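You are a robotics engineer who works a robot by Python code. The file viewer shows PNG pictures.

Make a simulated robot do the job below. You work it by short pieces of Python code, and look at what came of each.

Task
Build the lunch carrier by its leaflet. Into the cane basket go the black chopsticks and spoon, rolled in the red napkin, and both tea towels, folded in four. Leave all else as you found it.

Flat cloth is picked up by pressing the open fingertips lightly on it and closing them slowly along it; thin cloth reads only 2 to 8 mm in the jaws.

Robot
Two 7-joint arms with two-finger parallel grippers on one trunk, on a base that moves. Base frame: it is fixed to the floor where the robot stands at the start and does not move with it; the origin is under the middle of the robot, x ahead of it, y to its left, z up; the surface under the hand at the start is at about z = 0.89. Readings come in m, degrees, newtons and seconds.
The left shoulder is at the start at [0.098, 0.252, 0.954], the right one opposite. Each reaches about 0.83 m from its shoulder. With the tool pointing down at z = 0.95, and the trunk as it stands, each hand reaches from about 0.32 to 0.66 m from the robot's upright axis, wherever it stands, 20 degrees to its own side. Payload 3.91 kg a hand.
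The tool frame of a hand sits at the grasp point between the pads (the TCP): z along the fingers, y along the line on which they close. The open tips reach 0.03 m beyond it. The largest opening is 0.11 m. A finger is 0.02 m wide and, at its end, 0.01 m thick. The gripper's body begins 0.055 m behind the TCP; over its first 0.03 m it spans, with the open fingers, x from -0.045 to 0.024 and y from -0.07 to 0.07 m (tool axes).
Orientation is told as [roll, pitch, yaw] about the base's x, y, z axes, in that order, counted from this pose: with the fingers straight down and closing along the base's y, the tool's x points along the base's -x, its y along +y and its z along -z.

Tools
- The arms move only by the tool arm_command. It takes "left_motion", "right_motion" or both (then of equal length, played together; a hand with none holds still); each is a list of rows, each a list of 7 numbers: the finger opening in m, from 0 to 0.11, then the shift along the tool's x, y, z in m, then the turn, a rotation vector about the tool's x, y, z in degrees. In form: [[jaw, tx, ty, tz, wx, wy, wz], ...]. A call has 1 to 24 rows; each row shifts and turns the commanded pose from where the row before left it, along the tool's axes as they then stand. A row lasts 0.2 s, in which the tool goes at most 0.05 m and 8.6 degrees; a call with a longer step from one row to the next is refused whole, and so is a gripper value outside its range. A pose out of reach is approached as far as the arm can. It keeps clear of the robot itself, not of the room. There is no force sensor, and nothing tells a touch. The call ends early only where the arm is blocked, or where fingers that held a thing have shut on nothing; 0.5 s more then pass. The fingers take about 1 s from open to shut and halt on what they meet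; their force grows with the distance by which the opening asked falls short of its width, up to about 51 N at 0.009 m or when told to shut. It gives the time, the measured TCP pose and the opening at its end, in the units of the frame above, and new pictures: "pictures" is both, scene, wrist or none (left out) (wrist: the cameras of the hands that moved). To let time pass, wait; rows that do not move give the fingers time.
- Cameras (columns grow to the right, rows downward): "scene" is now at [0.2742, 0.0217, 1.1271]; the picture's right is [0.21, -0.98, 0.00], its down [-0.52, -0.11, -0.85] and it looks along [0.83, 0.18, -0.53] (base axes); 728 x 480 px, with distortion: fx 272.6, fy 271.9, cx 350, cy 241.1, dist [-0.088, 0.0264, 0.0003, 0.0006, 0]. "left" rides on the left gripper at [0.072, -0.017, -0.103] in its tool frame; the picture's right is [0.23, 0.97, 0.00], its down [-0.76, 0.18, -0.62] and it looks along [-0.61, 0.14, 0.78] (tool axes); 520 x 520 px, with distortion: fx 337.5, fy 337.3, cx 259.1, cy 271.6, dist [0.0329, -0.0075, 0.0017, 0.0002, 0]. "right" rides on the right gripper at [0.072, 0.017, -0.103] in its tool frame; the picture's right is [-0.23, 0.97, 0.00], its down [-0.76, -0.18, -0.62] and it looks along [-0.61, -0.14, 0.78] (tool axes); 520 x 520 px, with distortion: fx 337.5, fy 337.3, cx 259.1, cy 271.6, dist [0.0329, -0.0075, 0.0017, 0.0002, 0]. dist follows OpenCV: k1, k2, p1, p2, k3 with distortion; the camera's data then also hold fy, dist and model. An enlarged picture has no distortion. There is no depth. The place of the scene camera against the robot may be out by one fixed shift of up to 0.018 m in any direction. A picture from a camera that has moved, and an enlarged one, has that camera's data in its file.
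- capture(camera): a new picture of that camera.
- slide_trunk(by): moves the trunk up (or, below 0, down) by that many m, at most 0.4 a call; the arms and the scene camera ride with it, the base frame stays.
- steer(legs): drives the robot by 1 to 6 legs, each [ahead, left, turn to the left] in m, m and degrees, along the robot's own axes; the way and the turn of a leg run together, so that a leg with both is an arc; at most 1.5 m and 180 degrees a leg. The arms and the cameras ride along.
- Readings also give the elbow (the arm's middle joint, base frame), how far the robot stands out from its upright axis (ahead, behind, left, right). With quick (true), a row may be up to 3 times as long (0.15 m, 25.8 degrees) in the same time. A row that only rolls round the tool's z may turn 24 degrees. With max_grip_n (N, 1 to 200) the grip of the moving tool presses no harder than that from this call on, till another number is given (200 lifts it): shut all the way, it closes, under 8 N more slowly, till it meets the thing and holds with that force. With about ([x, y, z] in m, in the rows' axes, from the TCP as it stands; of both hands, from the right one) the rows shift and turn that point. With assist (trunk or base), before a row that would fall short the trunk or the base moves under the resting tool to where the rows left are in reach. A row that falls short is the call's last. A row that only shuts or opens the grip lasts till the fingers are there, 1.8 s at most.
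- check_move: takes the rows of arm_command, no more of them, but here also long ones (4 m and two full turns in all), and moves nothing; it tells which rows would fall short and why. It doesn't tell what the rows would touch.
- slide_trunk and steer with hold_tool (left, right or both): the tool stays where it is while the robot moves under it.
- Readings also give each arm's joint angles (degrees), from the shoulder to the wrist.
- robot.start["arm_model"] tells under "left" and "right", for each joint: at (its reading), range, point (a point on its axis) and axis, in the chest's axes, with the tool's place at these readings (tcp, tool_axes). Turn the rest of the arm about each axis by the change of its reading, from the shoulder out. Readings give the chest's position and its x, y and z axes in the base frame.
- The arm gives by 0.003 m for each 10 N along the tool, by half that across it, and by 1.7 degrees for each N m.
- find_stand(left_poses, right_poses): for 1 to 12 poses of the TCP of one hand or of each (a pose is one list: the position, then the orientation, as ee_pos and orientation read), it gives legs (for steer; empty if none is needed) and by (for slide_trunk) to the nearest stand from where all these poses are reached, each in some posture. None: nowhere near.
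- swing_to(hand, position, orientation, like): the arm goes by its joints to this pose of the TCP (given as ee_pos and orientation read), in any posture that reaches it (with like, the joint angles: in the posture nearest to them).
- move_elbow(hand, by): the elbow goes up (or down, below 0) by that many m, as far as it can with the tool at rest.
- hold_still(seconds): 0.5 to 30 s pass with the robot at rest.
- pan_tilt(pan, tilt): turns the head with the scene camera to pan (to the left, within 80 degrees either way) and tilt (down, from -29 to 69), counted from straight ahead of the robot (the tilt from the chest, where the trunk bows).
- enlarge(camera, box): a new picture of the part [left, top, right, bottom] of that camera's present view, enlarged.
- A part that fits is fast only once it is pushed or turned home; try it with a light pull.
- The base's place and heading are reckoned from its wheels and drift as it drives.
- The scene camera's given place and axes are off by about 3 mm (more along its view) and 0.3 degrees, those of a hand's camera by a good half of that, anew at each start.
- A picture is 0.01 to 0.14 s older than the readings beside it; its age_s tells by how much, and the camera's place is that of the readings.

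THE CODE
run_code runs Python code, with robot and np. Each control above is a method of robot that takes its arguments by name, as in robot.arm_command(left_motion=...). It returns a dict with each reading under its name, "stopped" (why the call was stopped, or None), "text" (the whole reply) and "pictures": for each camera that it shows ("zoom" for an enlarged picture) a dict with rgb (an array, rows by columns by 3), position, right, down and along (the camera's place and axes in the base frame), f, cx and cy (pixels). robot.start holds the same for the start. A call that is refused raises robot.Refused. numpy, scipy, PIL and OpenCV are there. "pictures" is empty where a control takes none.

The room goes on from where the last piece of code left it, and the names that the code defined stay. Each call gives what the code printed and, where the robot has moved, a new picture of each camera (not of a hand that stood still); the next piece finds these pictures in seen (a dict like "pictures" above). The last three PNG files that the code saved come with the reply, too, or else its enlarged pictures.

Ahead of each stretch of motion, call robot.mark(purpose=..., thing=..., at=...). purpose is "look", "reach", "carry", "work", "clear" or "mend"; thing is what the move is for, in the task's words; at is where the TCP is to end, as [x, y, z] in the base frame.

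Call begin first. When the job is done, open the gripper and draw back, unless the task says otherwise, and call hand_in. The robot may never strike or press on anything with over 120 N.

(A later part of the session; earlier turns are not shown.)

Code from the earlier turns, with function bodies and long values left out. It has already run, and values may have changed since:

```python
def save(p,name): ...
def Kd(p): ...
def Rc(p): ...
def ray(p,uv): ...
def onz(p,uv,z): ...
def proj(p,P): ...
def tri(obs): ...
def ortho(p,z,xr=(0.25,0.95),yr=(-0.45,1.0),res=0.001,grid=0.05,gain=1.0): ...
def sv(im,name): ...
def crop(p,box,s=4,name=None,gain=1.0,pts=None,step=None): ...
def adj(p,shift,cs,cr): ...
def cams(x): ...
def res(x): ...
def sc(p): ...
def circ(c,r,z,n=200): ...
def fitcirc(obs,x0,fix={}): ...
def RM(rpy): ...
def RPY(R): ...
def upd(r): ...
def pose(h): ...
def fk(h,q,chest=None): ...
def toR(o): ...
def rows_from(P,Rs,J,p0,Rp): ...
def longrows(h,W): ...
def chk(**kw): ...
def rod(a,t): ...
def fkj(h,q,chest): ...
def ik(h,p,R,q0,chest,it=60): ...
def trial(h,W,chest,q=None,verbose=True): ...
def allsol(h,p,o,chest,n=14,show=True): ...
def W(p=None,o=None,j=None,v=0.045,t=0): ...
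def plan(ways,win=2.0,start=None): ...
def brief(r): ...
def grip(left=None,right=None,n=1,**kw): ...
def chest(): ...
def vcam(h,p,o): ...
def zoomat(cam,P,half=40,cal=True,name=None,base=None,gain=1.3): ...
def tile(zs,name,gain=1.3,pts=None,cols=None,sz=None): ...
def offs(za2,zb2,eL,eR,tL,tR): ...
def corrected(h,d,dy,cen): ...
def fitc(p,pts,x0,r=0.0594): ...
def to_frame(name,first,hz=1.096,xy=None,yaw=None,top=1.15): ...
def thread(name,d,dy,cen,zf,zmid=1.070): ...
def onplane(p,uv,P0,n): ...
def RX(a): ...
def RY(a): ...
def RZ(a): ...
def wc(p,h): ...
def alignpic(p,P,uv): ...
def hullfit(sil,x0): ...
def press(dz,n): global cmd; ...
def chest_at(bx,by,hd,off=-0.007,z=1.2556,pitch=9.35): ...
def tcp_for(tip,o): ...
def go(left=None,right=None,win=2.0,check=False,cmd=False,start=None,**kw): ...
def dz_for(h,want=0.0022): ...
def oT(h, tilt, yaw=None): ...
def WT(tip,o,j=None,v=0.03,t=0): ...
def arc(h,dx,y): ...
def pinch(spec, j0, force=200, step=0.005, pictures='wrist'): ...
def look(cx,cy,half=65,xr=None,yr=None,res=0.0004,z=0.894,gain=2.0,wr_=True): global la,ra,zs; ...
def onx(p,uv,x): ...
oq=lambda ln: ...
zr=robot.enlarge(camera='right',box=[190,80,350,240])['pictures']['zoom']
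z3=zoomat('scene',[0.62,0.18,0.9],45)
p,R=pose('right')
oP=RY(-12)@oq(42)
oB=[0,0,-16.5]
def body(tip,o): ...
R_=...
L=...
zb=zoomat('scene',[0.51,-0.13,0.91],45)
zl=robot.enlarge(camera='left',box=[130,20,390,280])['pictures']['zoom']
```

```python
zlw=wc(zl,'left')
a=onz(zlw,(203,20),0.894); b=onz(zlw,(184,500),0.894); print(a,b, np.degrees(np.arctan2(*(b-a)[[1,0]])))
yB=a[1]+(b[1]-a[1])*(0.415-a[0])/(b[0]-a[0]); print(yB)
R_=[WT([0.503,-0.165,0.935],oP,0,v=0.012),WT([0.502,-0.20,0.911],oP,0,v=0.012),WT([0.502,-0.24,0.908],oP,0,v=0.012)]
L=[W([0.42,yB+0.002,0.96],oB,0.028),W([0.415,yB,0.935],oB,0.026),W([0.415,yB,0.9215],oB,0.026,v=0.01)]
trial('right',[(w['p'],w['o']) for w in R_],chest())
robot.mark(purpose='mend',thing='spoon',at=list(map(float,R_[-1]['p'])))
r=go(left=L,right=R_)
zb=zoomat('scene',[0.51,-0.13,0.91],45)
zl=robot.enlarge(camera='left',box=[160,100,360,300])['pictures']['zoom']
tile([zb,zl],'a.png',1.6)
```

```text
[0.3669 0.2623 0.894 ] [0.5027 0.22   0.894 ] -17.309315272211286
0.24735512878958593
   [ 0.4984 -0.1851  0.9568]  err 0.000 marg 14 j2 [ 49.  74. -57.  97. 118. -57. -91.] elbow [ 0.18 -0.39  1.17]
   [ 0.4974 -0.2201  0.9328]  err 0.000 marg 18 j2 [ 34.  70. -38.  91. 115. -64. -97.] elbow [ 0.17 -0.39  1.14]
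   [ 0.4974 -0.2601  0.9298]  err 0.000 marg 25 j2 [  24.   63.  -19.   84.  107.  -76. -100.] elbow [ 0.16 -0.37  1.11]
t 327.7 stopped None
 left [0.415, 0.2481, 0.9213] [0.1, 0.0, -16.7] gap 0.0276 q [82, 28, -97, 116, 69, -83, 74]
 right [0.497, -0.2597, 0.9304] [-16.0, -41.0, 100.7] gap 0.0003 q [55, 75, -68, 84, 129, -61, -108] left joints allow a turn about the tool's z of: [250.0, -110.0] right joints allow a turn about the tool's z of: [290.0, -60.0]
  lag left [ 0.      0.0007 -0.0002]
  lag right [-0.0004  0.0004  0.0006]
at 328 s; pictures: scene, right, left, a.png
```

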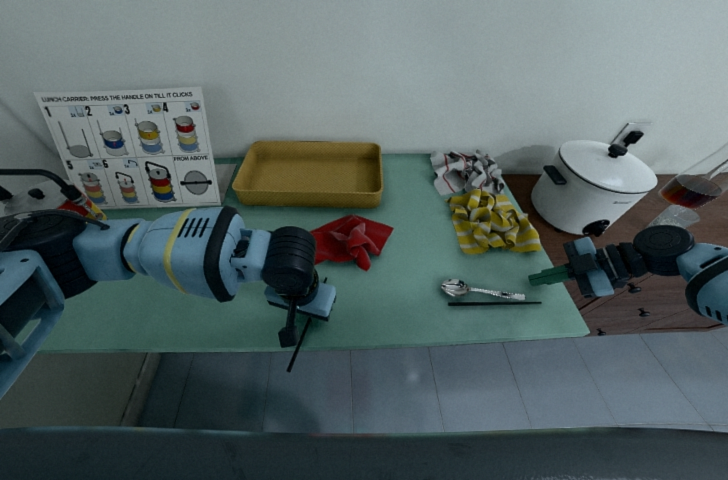

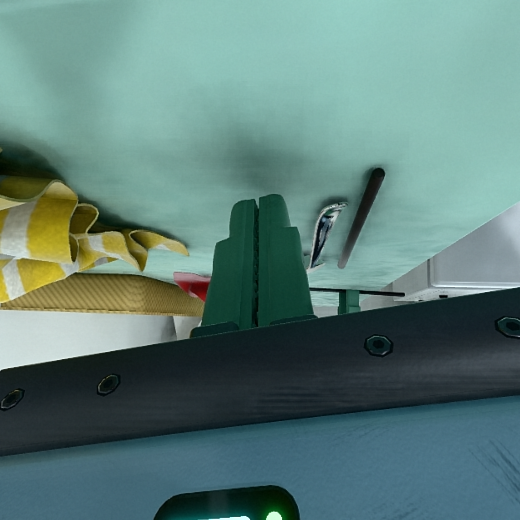

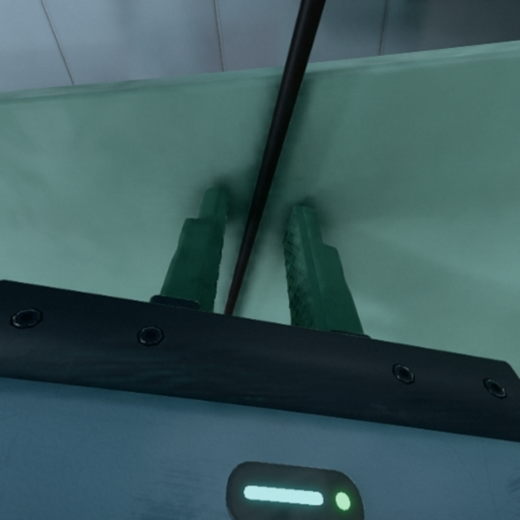

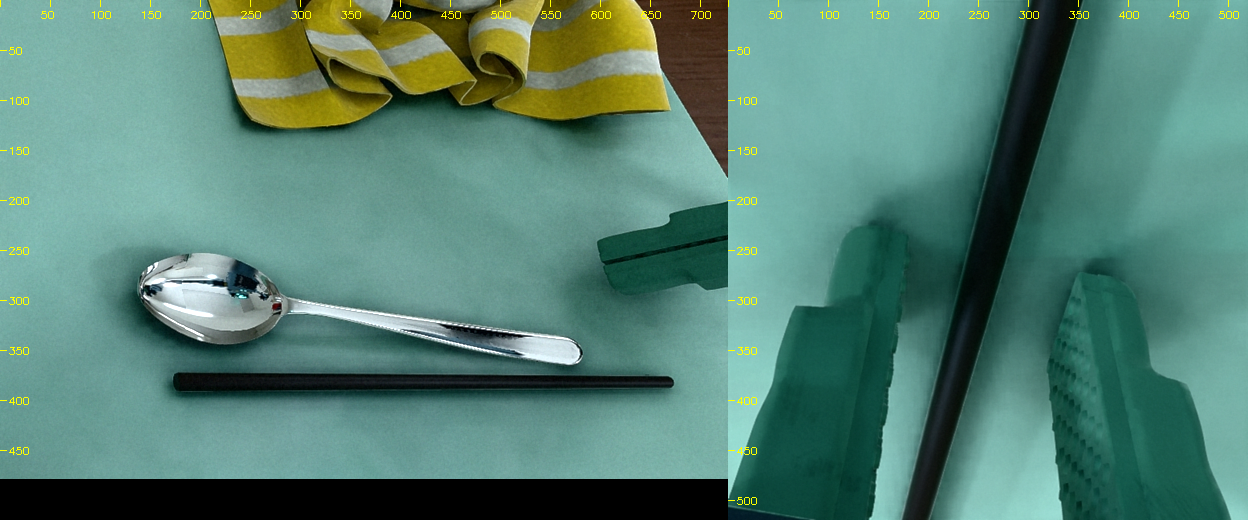

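```python
robot.mark(purpose='mend',thing='black chopsticks',at=[0.415,0.247,0.9215])
r=grip(left=0.0,max_grip_n=25)
oC=[0,0,154.5]
L=[W([0.42,0.25,0.96],oB,0,v=0.025),W([0.46,0.37,0.975],[0,0,-55],0,v=0.04),W([0.50,0.47,0.95],[0,0,-89],0,v=0.04),W([0.50,0.47,0.9225],[0,0,-89],0,v=0.012)]
R_=[WT([0.51,-0.24,0.97],RX(30)@RM([0,0,98]),0.02,v=0.035),W([0.57,-0.09,1.04],RX(10)@RM([0,0,122]),0.045,v=0.045),W([0.65,0.07,1.01],[0,0,150],0.056,v=0.045),W([0.668,0.102,0.985],oC,0.056,v=0.025)]
trial('right',[(w['p'],w['o']) for w in R_],chest())
robot.mark(purpose='mend',thing='black chopsticks',at=[0.50,0.47,0.9225])
r=go(left=L,right=R_)
ra=robot.capture(camera='right')['pictures']['right']
sv(ortho(wc(ra,'right'),0.897,xr=(0.56,0.74),yr=(0.02,0.22),res=0.0003,grid=0.02,gain=1.5),'o2.png')
```

```text
t 329.6 stopped None
 left [0.415, 0.2479, 0.9213] [0.1, 0.0, -16.7] gap 0.006 q [82, 28, -97, 116, 69, -83, 74]
 right [0.497, -0.2596, 0.9305] [-16.0, -40.9, 100.6] gap 0.0003 q [55, 75, -68, 84, 129, -61, -108] left joints allow a turn about the tool's z of: [250.0, -110.0]
   [ 0.51  -0.255  0.996]  err 0.000 marg 16 j2 [ 64.  72. -60.  88. 110. -79. -89.] elbow [ 0.21 -0.39  1.19]
   [0.57, -0.09, 1.04]  err 0.000 marg 29 j6 [ 89.  50. -80.  95.  91. -86. -78.] elbow [ 0.33 -0.32  1.22]
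   [0.65, 0.07, 1.01] [0, 0, 150] err 0.000 marg 31 j6 [  96.   15.  -95.   63.   90.  -84. -102.] elbow [ 0.42 -0.14  1.23]
   [0.668, 0.102, 0.985] [0, 0, 154.5] err 0.000 marg 29 j2 [  94.    6.  -96.   50.   90.  -82. -111.] elbow [ 0.43 -0.09  1.22]
t 333.1 stopped None
 left [0.4992, 0.4705, 0.9224] [0.2, -0.1, -88.9] gap 0.006 q [87, 57, -100, 107, 78, -73, -36]
 right [0.6683, 0.1018, 0.9846] [0.2, 0.1, 154.6] gap 0.0554 q [88, 6, -84, 50, 79, -87, -112] left joints allow a turn about the tool's z of: [130.0, -210.0] right joints allow a turn about the tool's z of: [290.0, -60.0]
  lag left [-0.0008  0.0005 -0.0001]
  lag right [ 0.0003 -0.0002 -0.0004]
at 333 s; pictures: scene, right, left, o2.png
```

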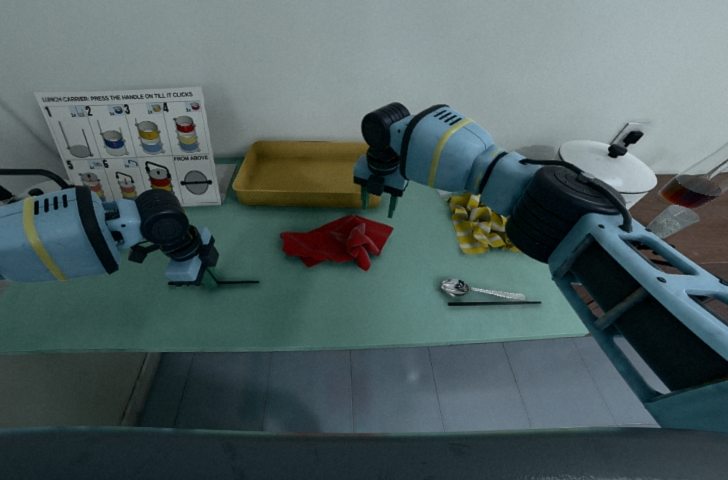

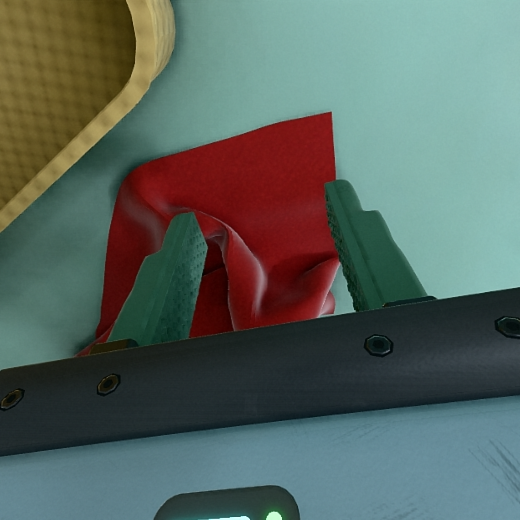

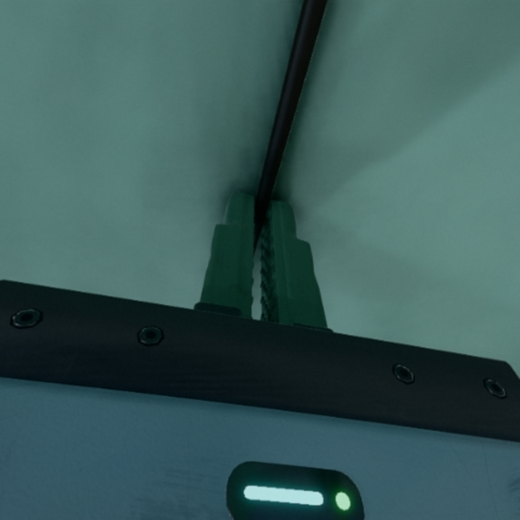

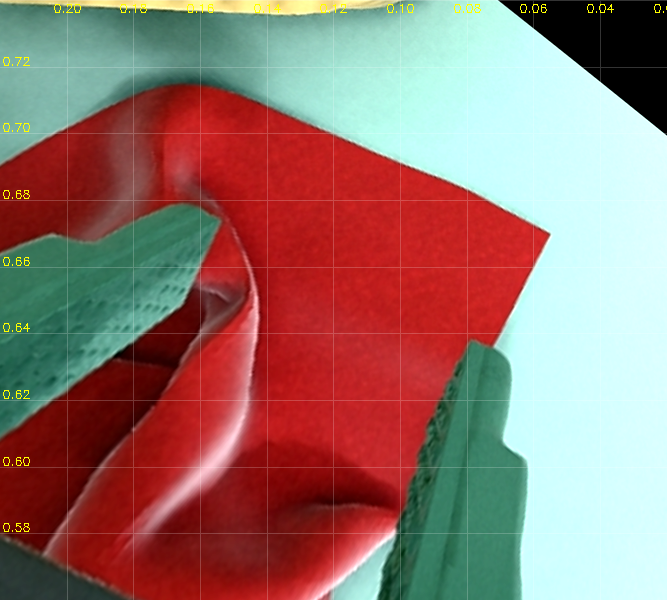

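```python
oC=[0,0,155]
robot.mark(purpose='mend',thing='red napkin',at=[0.672,0.0995,0.9225])
r=go(left=[W(j=0.024,t=0.4),W([0.50,0.465,0.97],[0,0,-89],0.03),W([0.50,0.45,1.0],[0,0,-89],0.04)],
     right=[W([0.671,0.10,0.955],oC,0.055,v=0.025),W([0.672,0.0995,0.932],oC,0.055,v=0.015),W([0.672,0.0995,0.9228],oC,0.055,v=0.008)],max_grip_n=200)
r=pinch({'right':([0,0,0],dz_for('right'))},0.055)
zr=robot.enlarge(camera='right',box=[160,100,360,300])['pictures']['zoom']
zb=zoomat('scene',[0.66,0.1,0.91],30)
tile([zb,zr],'a.png',1.8)
```

```text
t 334.9 stopped None
 left [0.5, 0.449, 1.0] [-0.2, 0.1, -88.9] gap 0.0411 q [96, 56, -97, 112, 85, -82, -33]
 right [0.6721, 0.0993, 0.9251] [-0.5, -0.1, 155.0] gap 0.0554 q [84, 3, -84, 42, 76, -81, -116] left joints allow a turn about the tool's z of: [140.0, -200.0] right joints allow a turn about the tool's z of: [290.0, -50.0]
  lag left [ 0.    -0.001  0.   ]
  lag right [ 0.0001 -0.0002  0.0023]
t 339.7 stopped None
 left [0.4997, 0.4495, 1.0] [-0.1, 0.1, -88.9] gap 0.0411 q [96, 57, -97, 112, 85, -82, -33]
 right [0.6725, 0.0994, 0.9251] [-0.3, 0.0, 155.1] gap 0.0019 q [84, 3, -84, 42, 76, -82, -116] right joints allow a turn about the tool's z of: [290.0, -50.0]
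  lag right [ 0.0005 -0.0001  0.0022]
at 340 s; pictures: scene, right, left, a.png
```

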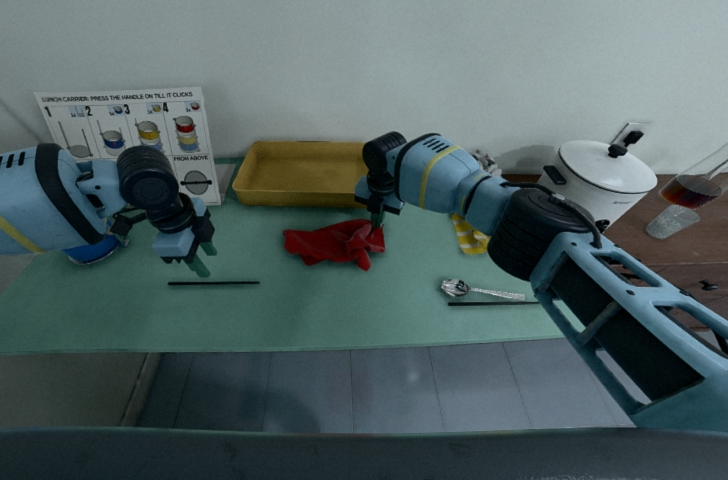

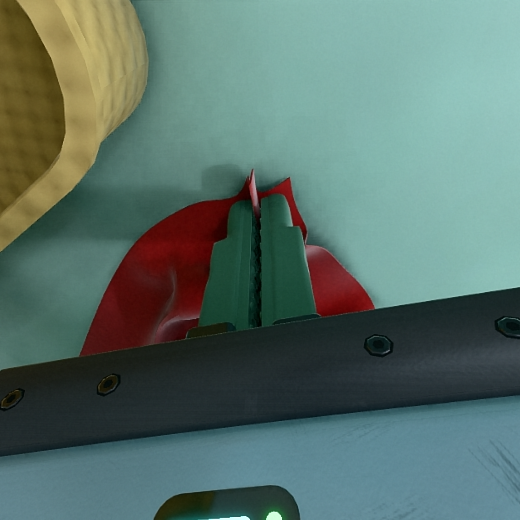

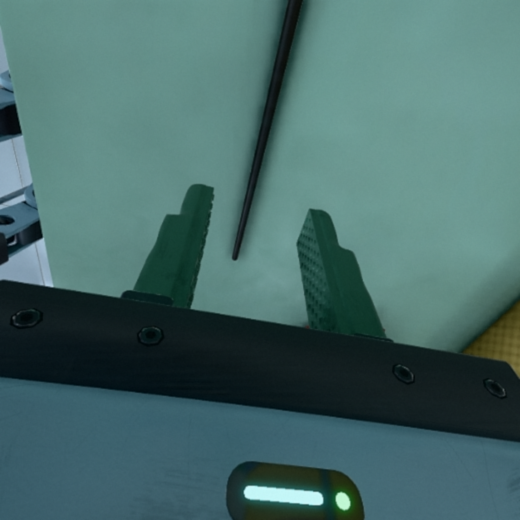

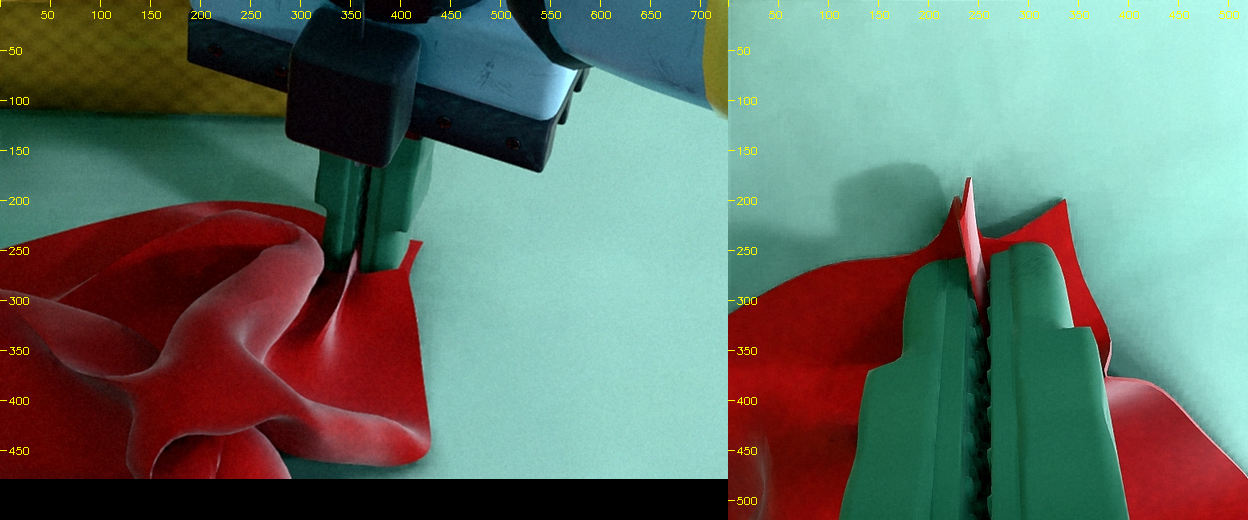

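```python
R_=[W([0.665,0.105,0.99],[0,0,150],0,v=0.03),W([0.62,0.13,1.14],[0,0,120],0,v=0.045),W([0.57,0.13,1.27],[0,0,91],0,v=0.04)]
trial('right',[(w['p'],w['o']) for w in R_],chest())
robot.mark(purpose='mend',thing='red napkin',at=[0.57,0.13,1.27])
r=go(right=R_,cmd=True)
zb=zoomat('scene',[0.57,0.13,1.06],95); tile([zb],'a.png',2.0)
```

```text
[0.665, 0.105, 0.99] [0, 0, 150] err 0.000 marg 29 j2 [  92.    6.  -91.   51.   86.  -84. -105.] elbow [ 0.43 -0.09  1.21]
   [0.62, 0.13, 1.14] [0, 0, 120] err 0.000 marg 25 j6 [112.   9. -98.  66. 104. -90. -65.] elbow [ 0.42 -0.11  1.32]
   [0.57, 0.13, 1.27] [0, 0, 91] err 0.000 marg 19 j6 [ 129.   11. -101.   70.  120.  -96.  -33.] elbow [ 0.39 -0.11  1.42]
t 342.6 stopped None
 left [0.5002, 0.4493, 0.9997] [-0.2, 0.1, -88.9] gap 0.0411 q [96, 56, -97, 112, 85, -82, -33]
 right [0.5697, 0.1292, 1.2701] [-0.1, -0.1, 91.1] gap 0.0019 q [120, 11, -85, 71, 107, -104, -29] right joints allow a turn about the tool's z of: [230.0, -140.0]
  lag right [-0.0003 -0.0008  0.0001]
at 344 s; pictures: scene, right, a.png
```

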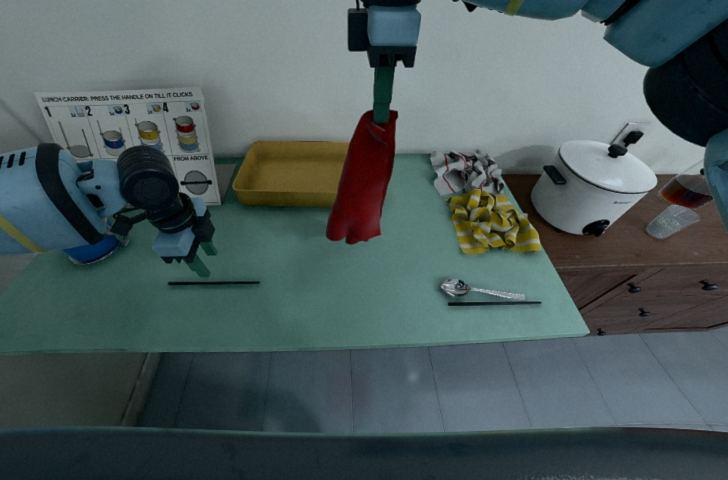

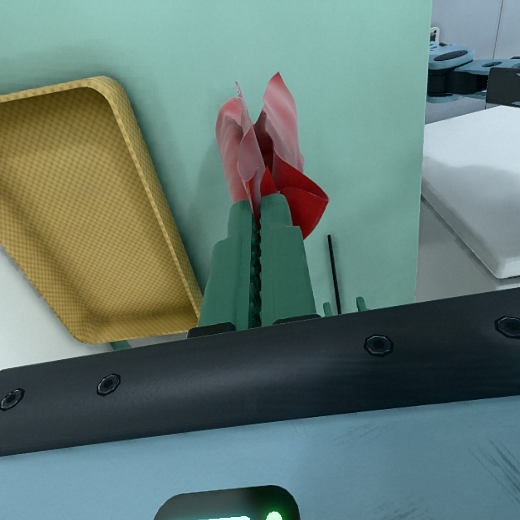

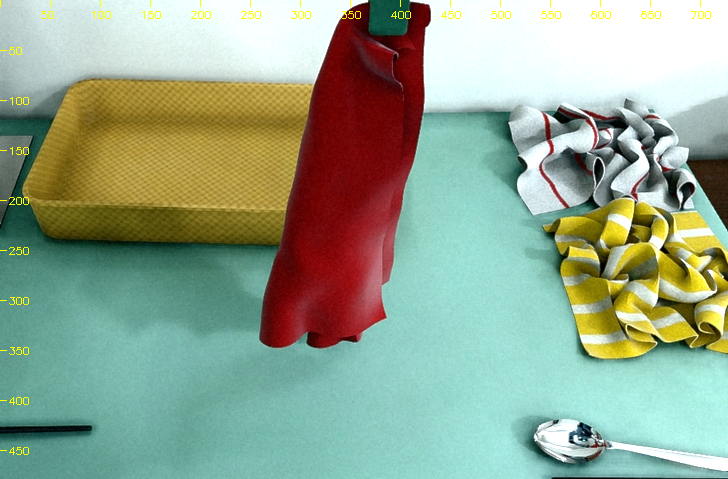

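```python
zr=robot.enlarge(camera='right',box=[190,50,350,210])['pictures']['zoom']
zb=zoomat('scene',[0.56,0.14,0.99],36)
tile([zb,zr],'a.png',1.8)
ra=robot.capture(camera='right')['pictures']['right']; s=sc(robot.capture(camera='scene')['pictures']['scene'])
print(tri([(s,(381,234)),(wc(ra,'right'),(279,72))]),tri([(s,(382,218)),(wc(ra,'right'),(237,81))]))
```

```text
(array([0.5499, 0.1082, 1.0064]), [0.0022, 0.0022]) (array([0.5892, 0.1051, 1.0119]), [0.0036, 0.0036])
at 348 s; pictures: a.png
```

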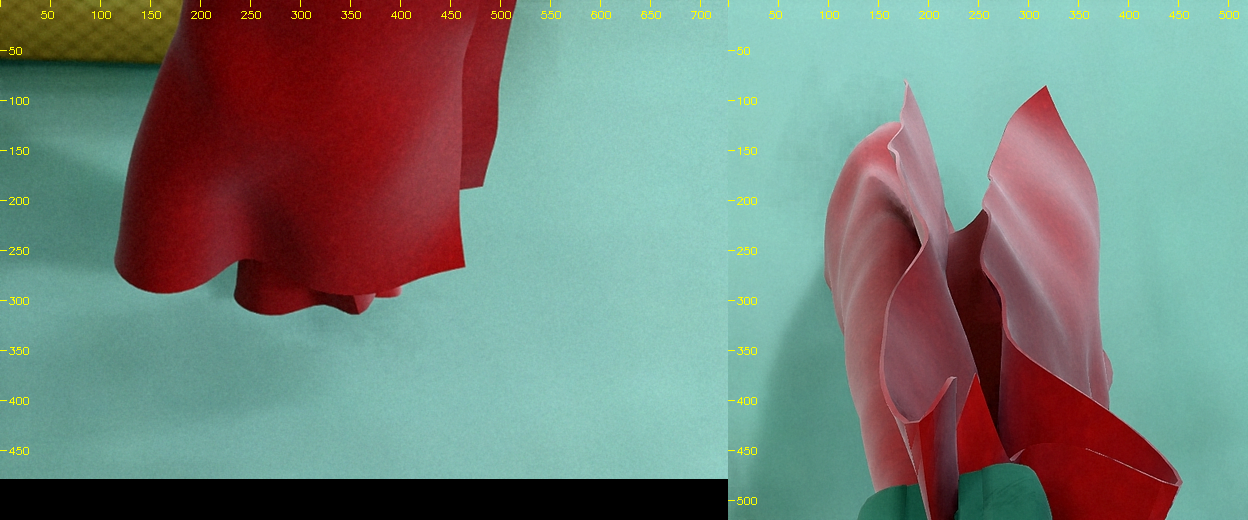

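```python
oF=[0,-50,-30]
R_=[W([0.585,0.13,1.268],[0,0,30],0),W([0.60,0.13,1.265],[0,0,-29],0)]
L=[W([0.49,0.34,1.06],RM([0,-25,-58]),0.036),WT([0.525,0.20,1.045],oF,0.034)]
trial('right',[(w['p'],w['o']) for w in R_],chest()); trial('left',[(w['p'],w['o']) for w in L],chest())
robot.mark(purpose='mend',thing='red napkin',at=list(map(float,L[-1]['p'])))
r=go(left=L,right=R_)
r=robot.hold_still(seconds=0.8)
zb=zoomat('scene',[0.58,0.15,1.0],36)
zr=robot.enlarge(camera='right',box=[190,50,350,210])['pictures']['zoom']
zl=robot.enlarge(camera='left',box=[140,60,380,300])['pictures']['zoom']
tile([zb],'a.png',1.8); tile([zl,zr],'b.png',1.6)
```

```text
[0.585, 0.13, 1.268] [0, 0, 30] err 0.000 marg 19 j6 [ 128.    9. -101.   66.  119.  -96.   25.] elbow [ 0.39 -0.1   1.41]
   [0.6, 0.13, 1.265] [0, 0, -29] err 0.000 marg 19 j6 [ 128.    7. -103.   61.  119.  -96.   81.] elbow [ 0.39 -0.09  1.41]
   [0.49, 0.34, 1.06]  err 0.000 marg 19 j4 [ 93.  56. -87. 125.  81. -66.  12.] elbow [0.31 0.68 1.23]
   [0.5051 0.2115 1.0643] [0, -50, -30] err 0.000 marg 13 j4 [ 83.  36. -87. 131.  29. -73.  70.] elbow [0.38 0.59 1.17]
t 351.7 stopped None
 left [0.5047, 0.212, 1.0652] [-0.4, -49.9, -29.5] gap 0.0351 q [83, 36, -87, 131, 30, -74, 71]
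 right [0.6004, 0.1294, 1.2647] [0.0, 0.1, -29.5] gap 0.0019 q [125, 8, -97, 61, 114, -99, 83] left joints allow a turn about the tool's z of: [310.0, -170.0] right joints allow a turn about the tool's z of: [110.0, -250.0]
  lag left [-0.0004  0.0005  0.0009]
  lag right [ 0.0004 -0.0006 -0.0003]
at 353 s; pictures: scene, right, left, a.png, b.png
```

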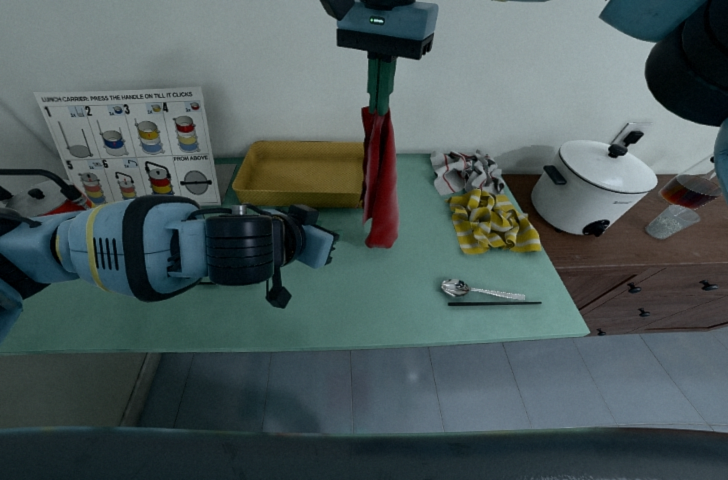

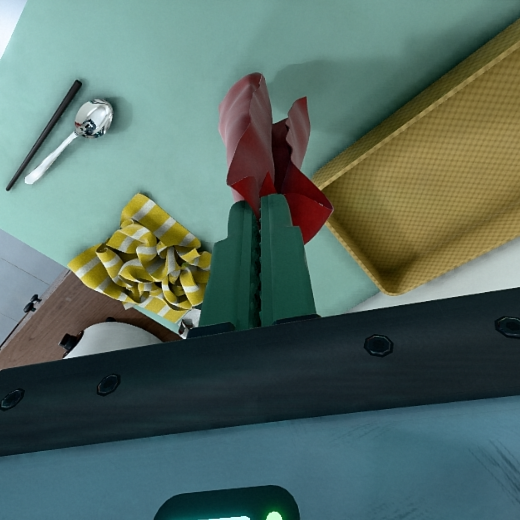

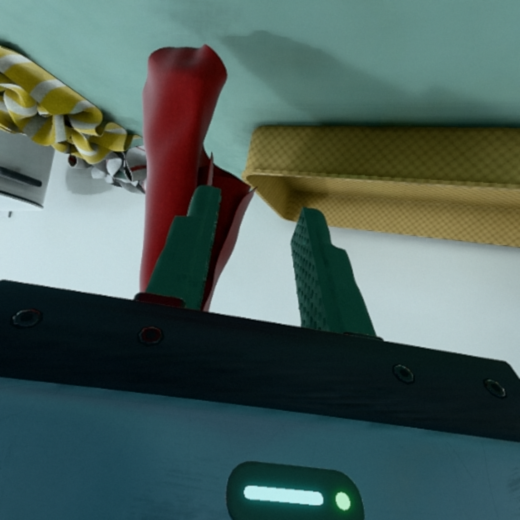

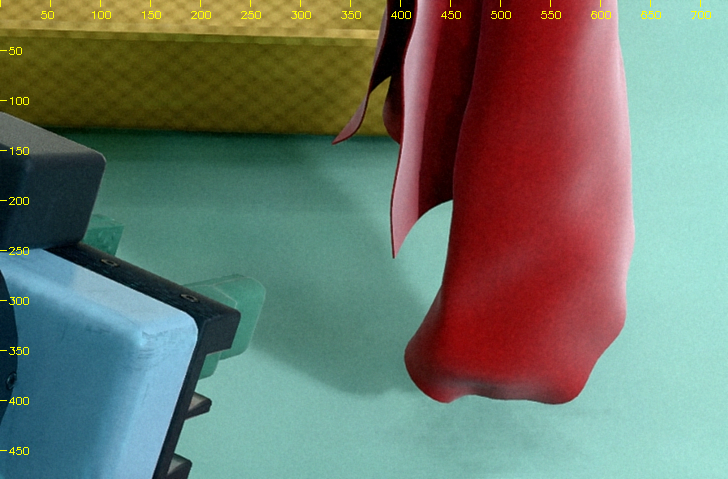

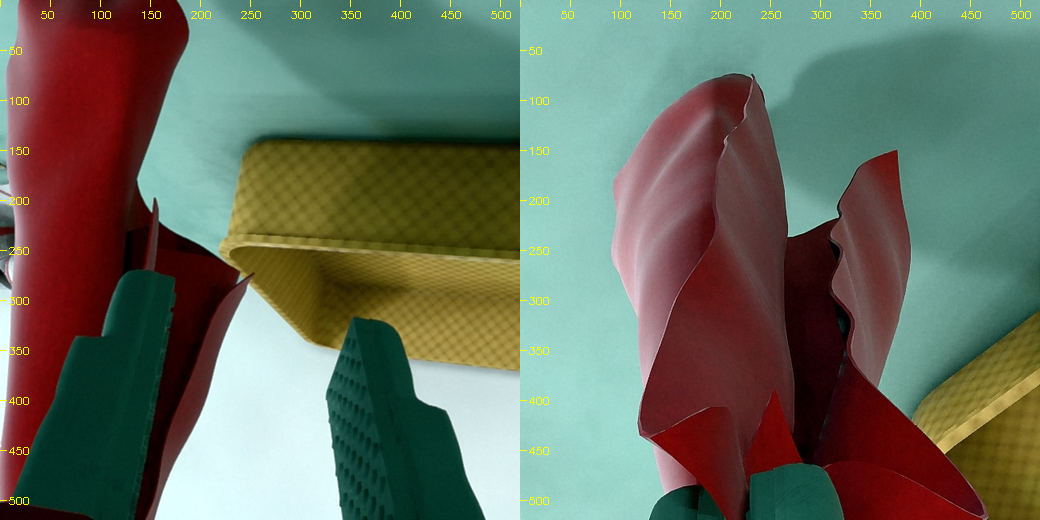

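```python
zlw=wc(zl,'left'); zrw=wc(zr,'right')
print('want',tri([(zb,(332,143)),(zlw,(254,273))]),tri([(zrw,(377,150)),(zlw,(254,273))]))
print('other',tri([(zb,(394,258)),(zlw,(155,198))]),tri([(zrw,(232,75)),(zlw,(155,198))]))
zb=zoomat('scene',[0.58,0.15,1.0],36)
zr=robot.enlarge(camera='right',box=[190,50,350,210])['pictures']['zoom']
zl=robot.enlarge(camera='left',box=[140,60,380,300])['pictures']['zoom']
tile([zb],'a.png',1.8); tile([zl,zr],'b.png',1.6)
```

```text
want (array([0.6178, 0.158 , 1.0044]), [0.0026, 0.0026]) (array([0.6264, 0.1573, 1.0011]), [0.0052, 0.0052])
other (array([0.5755, 0.1395, 0.9963]), [0.0018, 0.0018]) (array([0.5829, 0.1383, 0.9927]), [0.0046, 0.0046])
at 353 s; pictures: a.png, b.png
```

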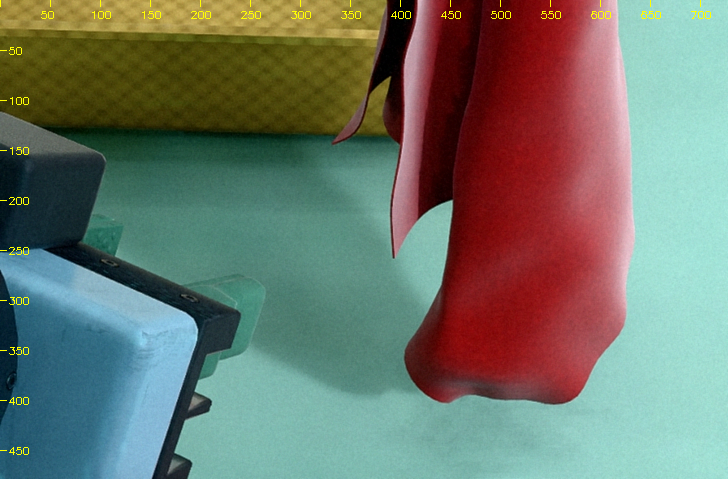

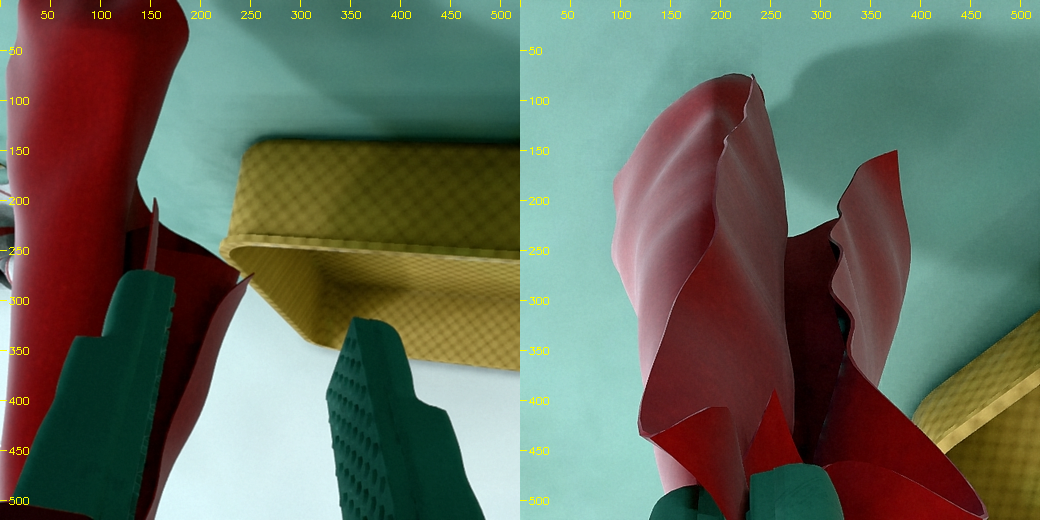

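```python
print(onz(zrw,(377,150),1.003),onz(zrw,(390,255),0.992),onz(zrw,(320,212),1.04))
oF=[0,-48,-38]
R=toR(oF); tip=np.array([0.638,0.140,1.004])
L=[WT(tip-0.055*R[:,2]+[0,0.004,-0.005],oF,0.032,v=0.035),WT(tip,oF,0.03,v=0.018)]
trial('left',[(w['p'],w['o']) for w in L],chest())
robot.mark(purpose='mend',thing='red napkin',at=list(map(float,L[-1]['p'])))
r=go(left=L)
zr=robot.enlarge(camera='right',box=[220,50,380,210])['pictures']['zoom']
zl=robot.enlarge(camera='left',box=[160,100,360,300])['pictures']['zoom']
tile([zl,zr],'b.png',1.6)
```

```text
[0.6283 0.1621 1.003 ] [0.6585 0.1457 0.992 ] [0.6215 0.1423 1.04  ]
   [0.5882 0.1829 1.0559] [0, -48, -38] err 0.000 marg 34 j4 [ 85.  31. -86. 110.  42. -57.  52.] elbow [0.39 0.57 1.18]
   [0.6204 0.1537 1.0241] [0, -48, -38] err 0.000 marg 45 j4 [ 82.  24. -86.  99.  40. -53.  49.] elbow [0.4  0.53 1.16]
t 355.6 stopped None
 left [0.6205, 0.1532, 1.0237] [0.3, -48.1, -38.7] gap 0.0291 q [84, 24, -89, 99, 41, -51, 50]
 right [0.6004, 0.1295, 1.2643] [0.0, 0.1, -29.4] gap 0.0019 q [124, 8, -97, 61, 114, -99, 83] left joints allow a turn about the tool's z of: [300.0, -180.0]
  lag left [ 0.0001 -0.0005 -0.0004]
at 357 s; pictures: scene, left, b.png
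```

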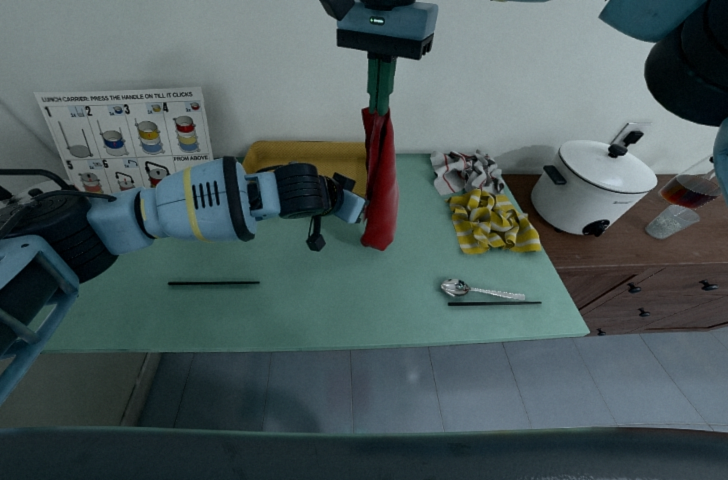

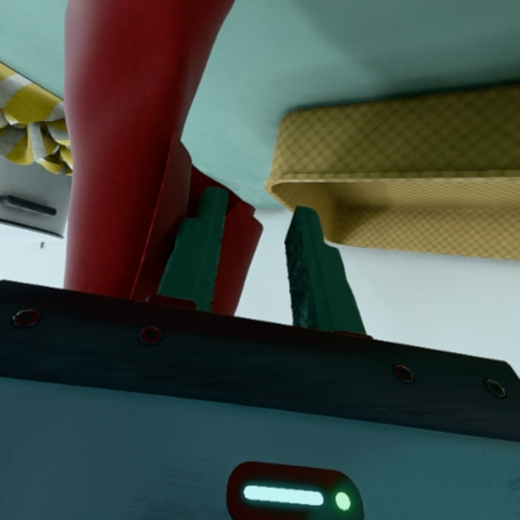

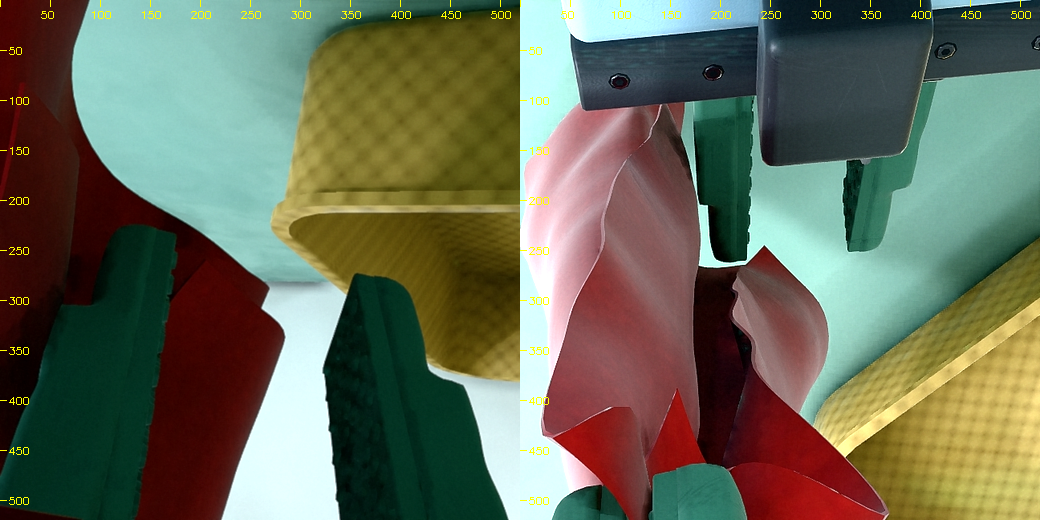

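```python
zr=robot.enlarge(camera='right',box=[220,50,380,210])['pictures']['zoom']
zl=robot.enlarge(camera='left',box=[160,100,360,300])['pictures']['zoom']
tile([zl,zr],'b.png',2.0)
zlw=wc(zl,'left'); zrw=wc(zr,'right')
p,R=pose('left')
for a,b in (((245,246),(210,260)),((308,330),(285,335))):
    X,e=tri([(zrw,a),(zlw,b)]); print(X,e,'tool',(R.T@(X-p)).round(4))
print(proj(zrw,[p+R@[0,0.015,0.03],p+R@[0,-0.015,0.03]]))
print(tri([(zrw,(228,260)),(zlw,(160,262))]),p+R@[0,-0.015,0.03])
```

```text
[0.6414 0.1325 0.997 ] [0.0049, 0.0049] tool [ 0.0003 -0.0033  0.0396]
[0.6751 0.1314 1.0022] [0.0051, 0.0051] tool [-0.0216  0.0168  0.0563]
[[289.7664 226.0544]
 [193.6248 233.1069]]
(array([0.6394, 0.1249, 0.9986]), [0.0064, 0.0064]) [0.6287 0.1276 1.0036]
at 357 s; pictures: b.png
```

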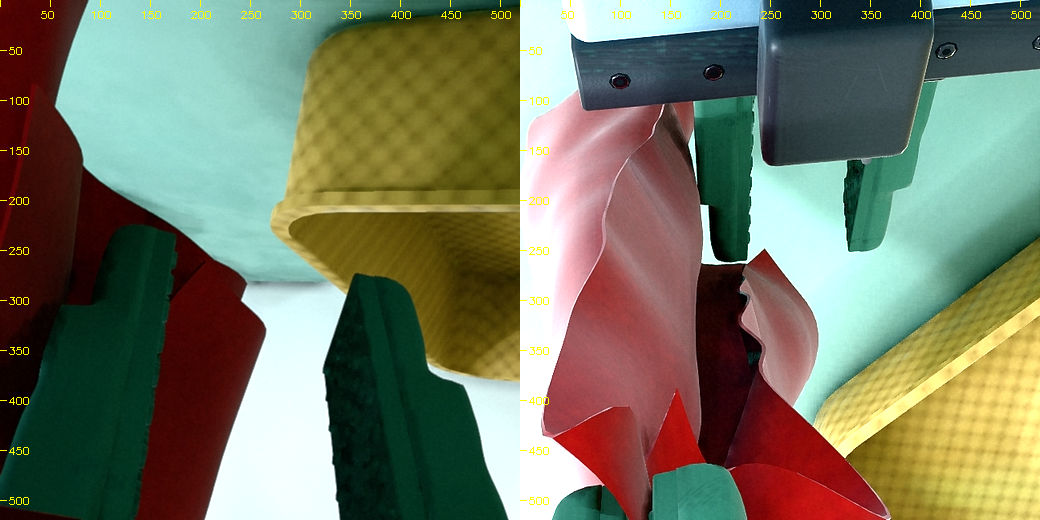

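```python
oF2=[0,-68,-32]
tip2=np.array([0.636,0.134,1.003])
L=[WT([0.632,0.135,1.004],[0,-56,-36],0.036,v=0.01),WT(tip2,oF2,0.036,v=0.01)]
trial('left',[(w['p'],w['o']) for w in L],chest())
r=go(left=L); r=robot.hold_still(seconds=0.6)
zr=robot.enlarge(camera='right',box=[220,50,380,210])['pictures']['zoom']
zl=robot.enlarge(camera='left',box=[160,100,360,300])['pictures']['zoom']
tile([zl,zr],'b.png',2.0)
```

```text
[0.6119 0.1496 1.0208] [0, -56, -36] err 0.000 marg 41 j4 [ 77.  25. -85. 103.  25. -52.  58.] elbow [0.39 0.54 1.14]
   [0.6124 0.1487 1.0142] [0, -68, -32] err 0.000 marg 40 j4 [ 66.  25. -80. 104.   2. -50.  66.] elbow [0.37 0.54 1.09]
t 358.3 stopped None
 left [0.6127, 0.149, 1.0145] [-0.3, -67.9, -31.4] gap 0.037 q [68, 25, -83, 104, 2, -50, 69]
 right [0.6004, 0.1293, 1.2644] [0.0, 0.1, -29.4] gap 0.0019 q [124, 8, -97, 61, 114, -99, 83] left joints allow a turn about the tool's z of: [320.0, -160.0]
  lag left [0.0003 0.0003 0.0003]
at 359 s; pictures: scene, left, b.png
```

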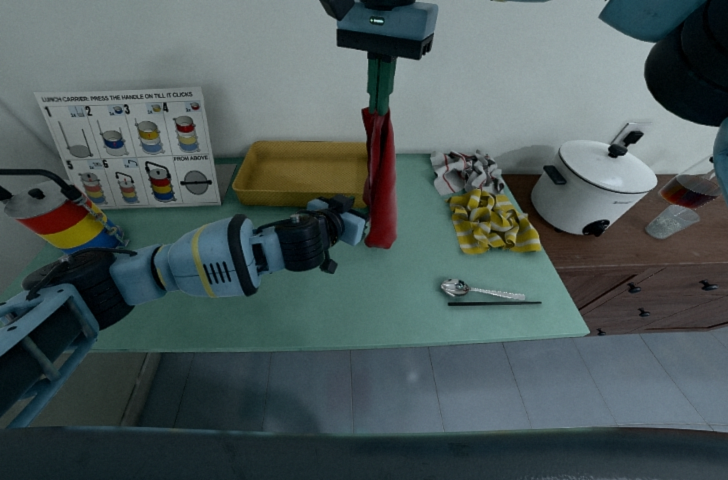

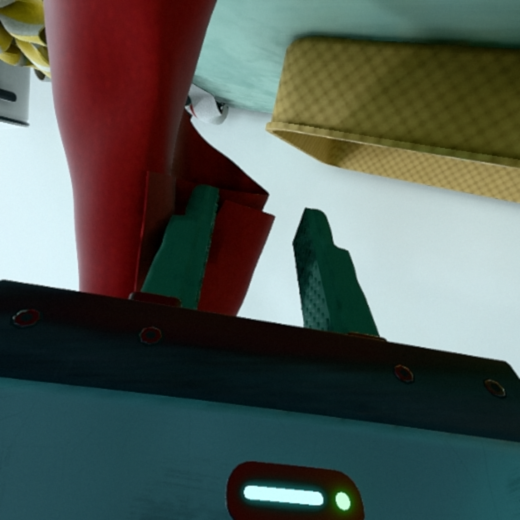

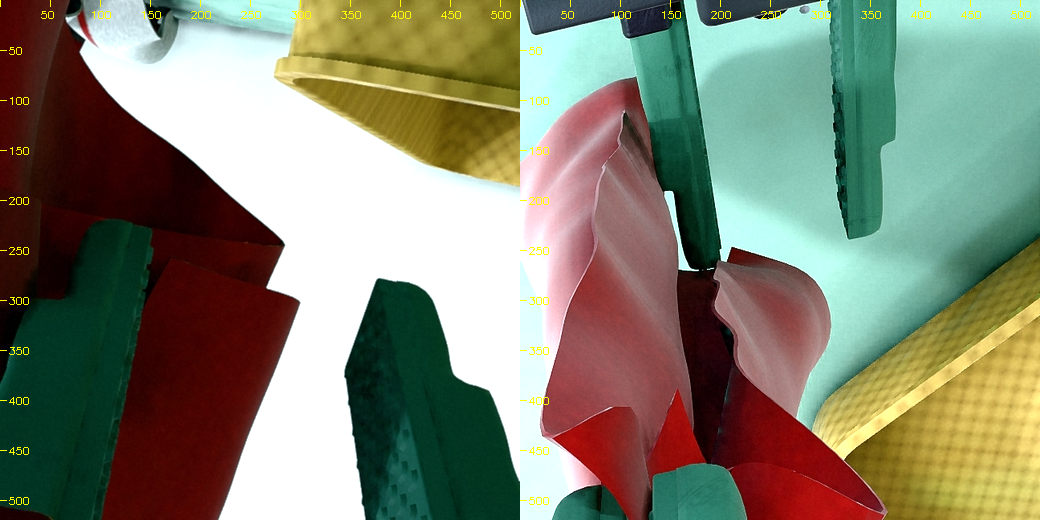

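```python
R=toR(oF2)
t3=tip2-0.010*R[:,1]-0.004*R[:,2]; t4=t3+0.016*R[:,2]+0.002*R[:,1]
r=go(left=[WT(t3,oF2,0.04,v=0.006),WT(t4,oF2,0.04,v=0.008)]); r=robot.hold_still(seconds=0.5)
zr=robot.enlarge(camera='right',box=[220,50,380,210])['pictures']['zoom']
zl=robot.enlarge(camera='left',box=[160,100,360,300])['pictures']['zoom']
tile([zl,zr],'b.png',2.0)
```

```text
t 360.6 stopped None
 left [0.6175, 0.1358, 1.0092] [0.5, -68.2, -32.7] gap 0.04 q [69, 23, -84, 101, 1, -49, 70]
 right [0.6003, 0.1295, 1.2643] [0.0, 0.1, -29.4] gap 0.0019 q [124, 8, -97, 61, 114, -99, 83] left joints allow a turn about the tool's z of: [320.0, -160.0]
  lag left [-0.0001 -0.0003 -0.0005]
at 362 s; pictures: scene, left, b.png
```

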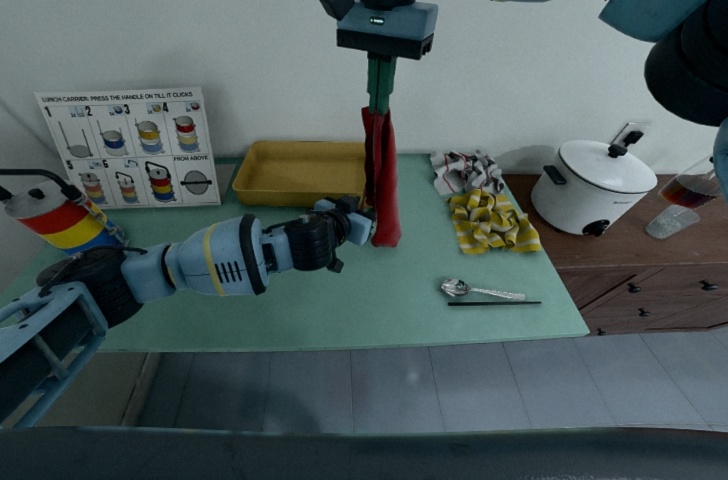

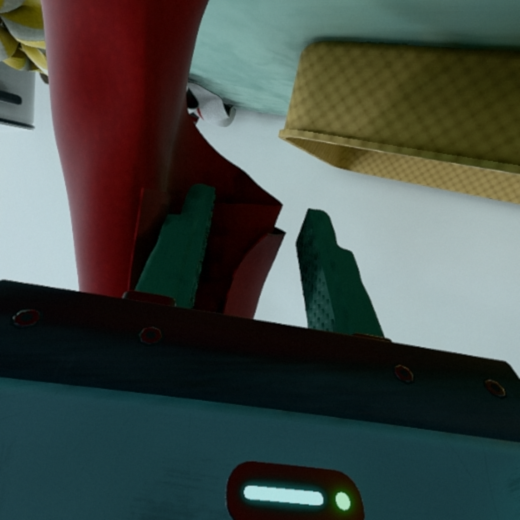

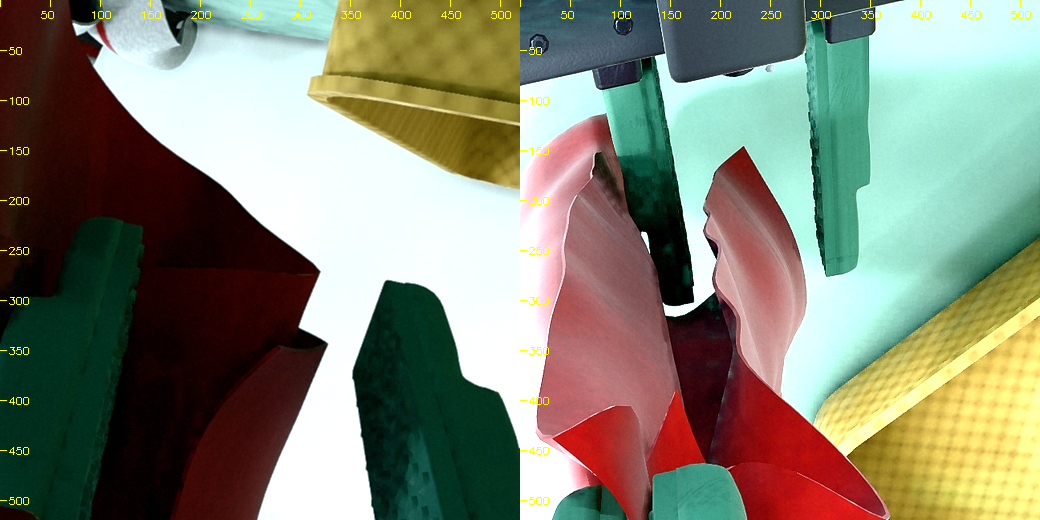

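```python
la=robot.capture(camera='left')['pictures']['left']
zlw=wc(zl,'left'); zrw=wc(zr,'right'); p,R=pose('left')
def ontool_y(pic,uv,y):
    o,v=ray(pic,uv); n=R[:,1]; t=(y-(o-p)@n)/(v@n); return R.T@(o+v*t-p)
for a,bs in (((223,148),((178,519),(200,430),(230,390),(280,347))),((265,215),((200,430),(230,390),(260,360),(280,347))),((284,280),((260,360),(280,347),(325,343)))):
    for b in bs:
        X,e=tri([(zrw,a),(zlw,b)]); print(a,b,X,e,'tool',(R.T@(X-p)).round(4))
zs_=zoomat('scene',[0.625,0.14,1.01],22); tile([zs_],'a.png',2.2)
```

```text
(223, 148) (178, 519) [0.6077 0.1433 1.0251] [0.0092, 0.0092] tool [-0.0102  0.0012 -0.0173]
(223, 148) (200, 430) [0.6102 0.1424 1.0128] [0.009, 0.009] tool [ 0.0003  0.0017 -0.0103]
(223, 148) (230, 390) [0.6122 0.1431 1.0068] [0.0077, 0.0077] tool [ 0.0053  0.0033 -0.0069]
(223, 148) (280, 347) [0.615  0.1449 0.9998] [0.005, 0.005] tool [ 0.0113  0.0063 -0.003 ]
(265, 215) (200, 430) [0.6295 0.1369 1.0187] [0.0132, 0.0132] tool [-0.0124  0.0074  0.0054]
(265, 215) (230, 390) [0.6323 0.1376 1.0117] [0.0117, 0.0117] tool [-0.0066  0.0094  0.0098]
(265, 215) (260, 360) [0.6347 0.1386 1.0062] [0.0099, 0.0099] tool [-0.002   0.0115  0.0132]
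(265, 215) (280, 347) [0.6361 0.1395 1.0036] [0.0086, 0.0086] tool [0.0001 0.013  0.0149]
(284, 280) (260, 360) [0.6527 0.1309 1.0099] [0.0105, 0.0105] tool [-0.0126  0.0146  0.0298]
(284, 280) (280, 347) [0.6545 0.1319 1.0069] [0.009, 0.009] tool [-0.0102  0.0164  0.0319]
(284, 280) (325, 343) [0.6571 0.1351 1.0044] [0.0051, 0.0051] tool [-0.0081  0.0205  0.0333]
at 362 s; pictures: a.png
```

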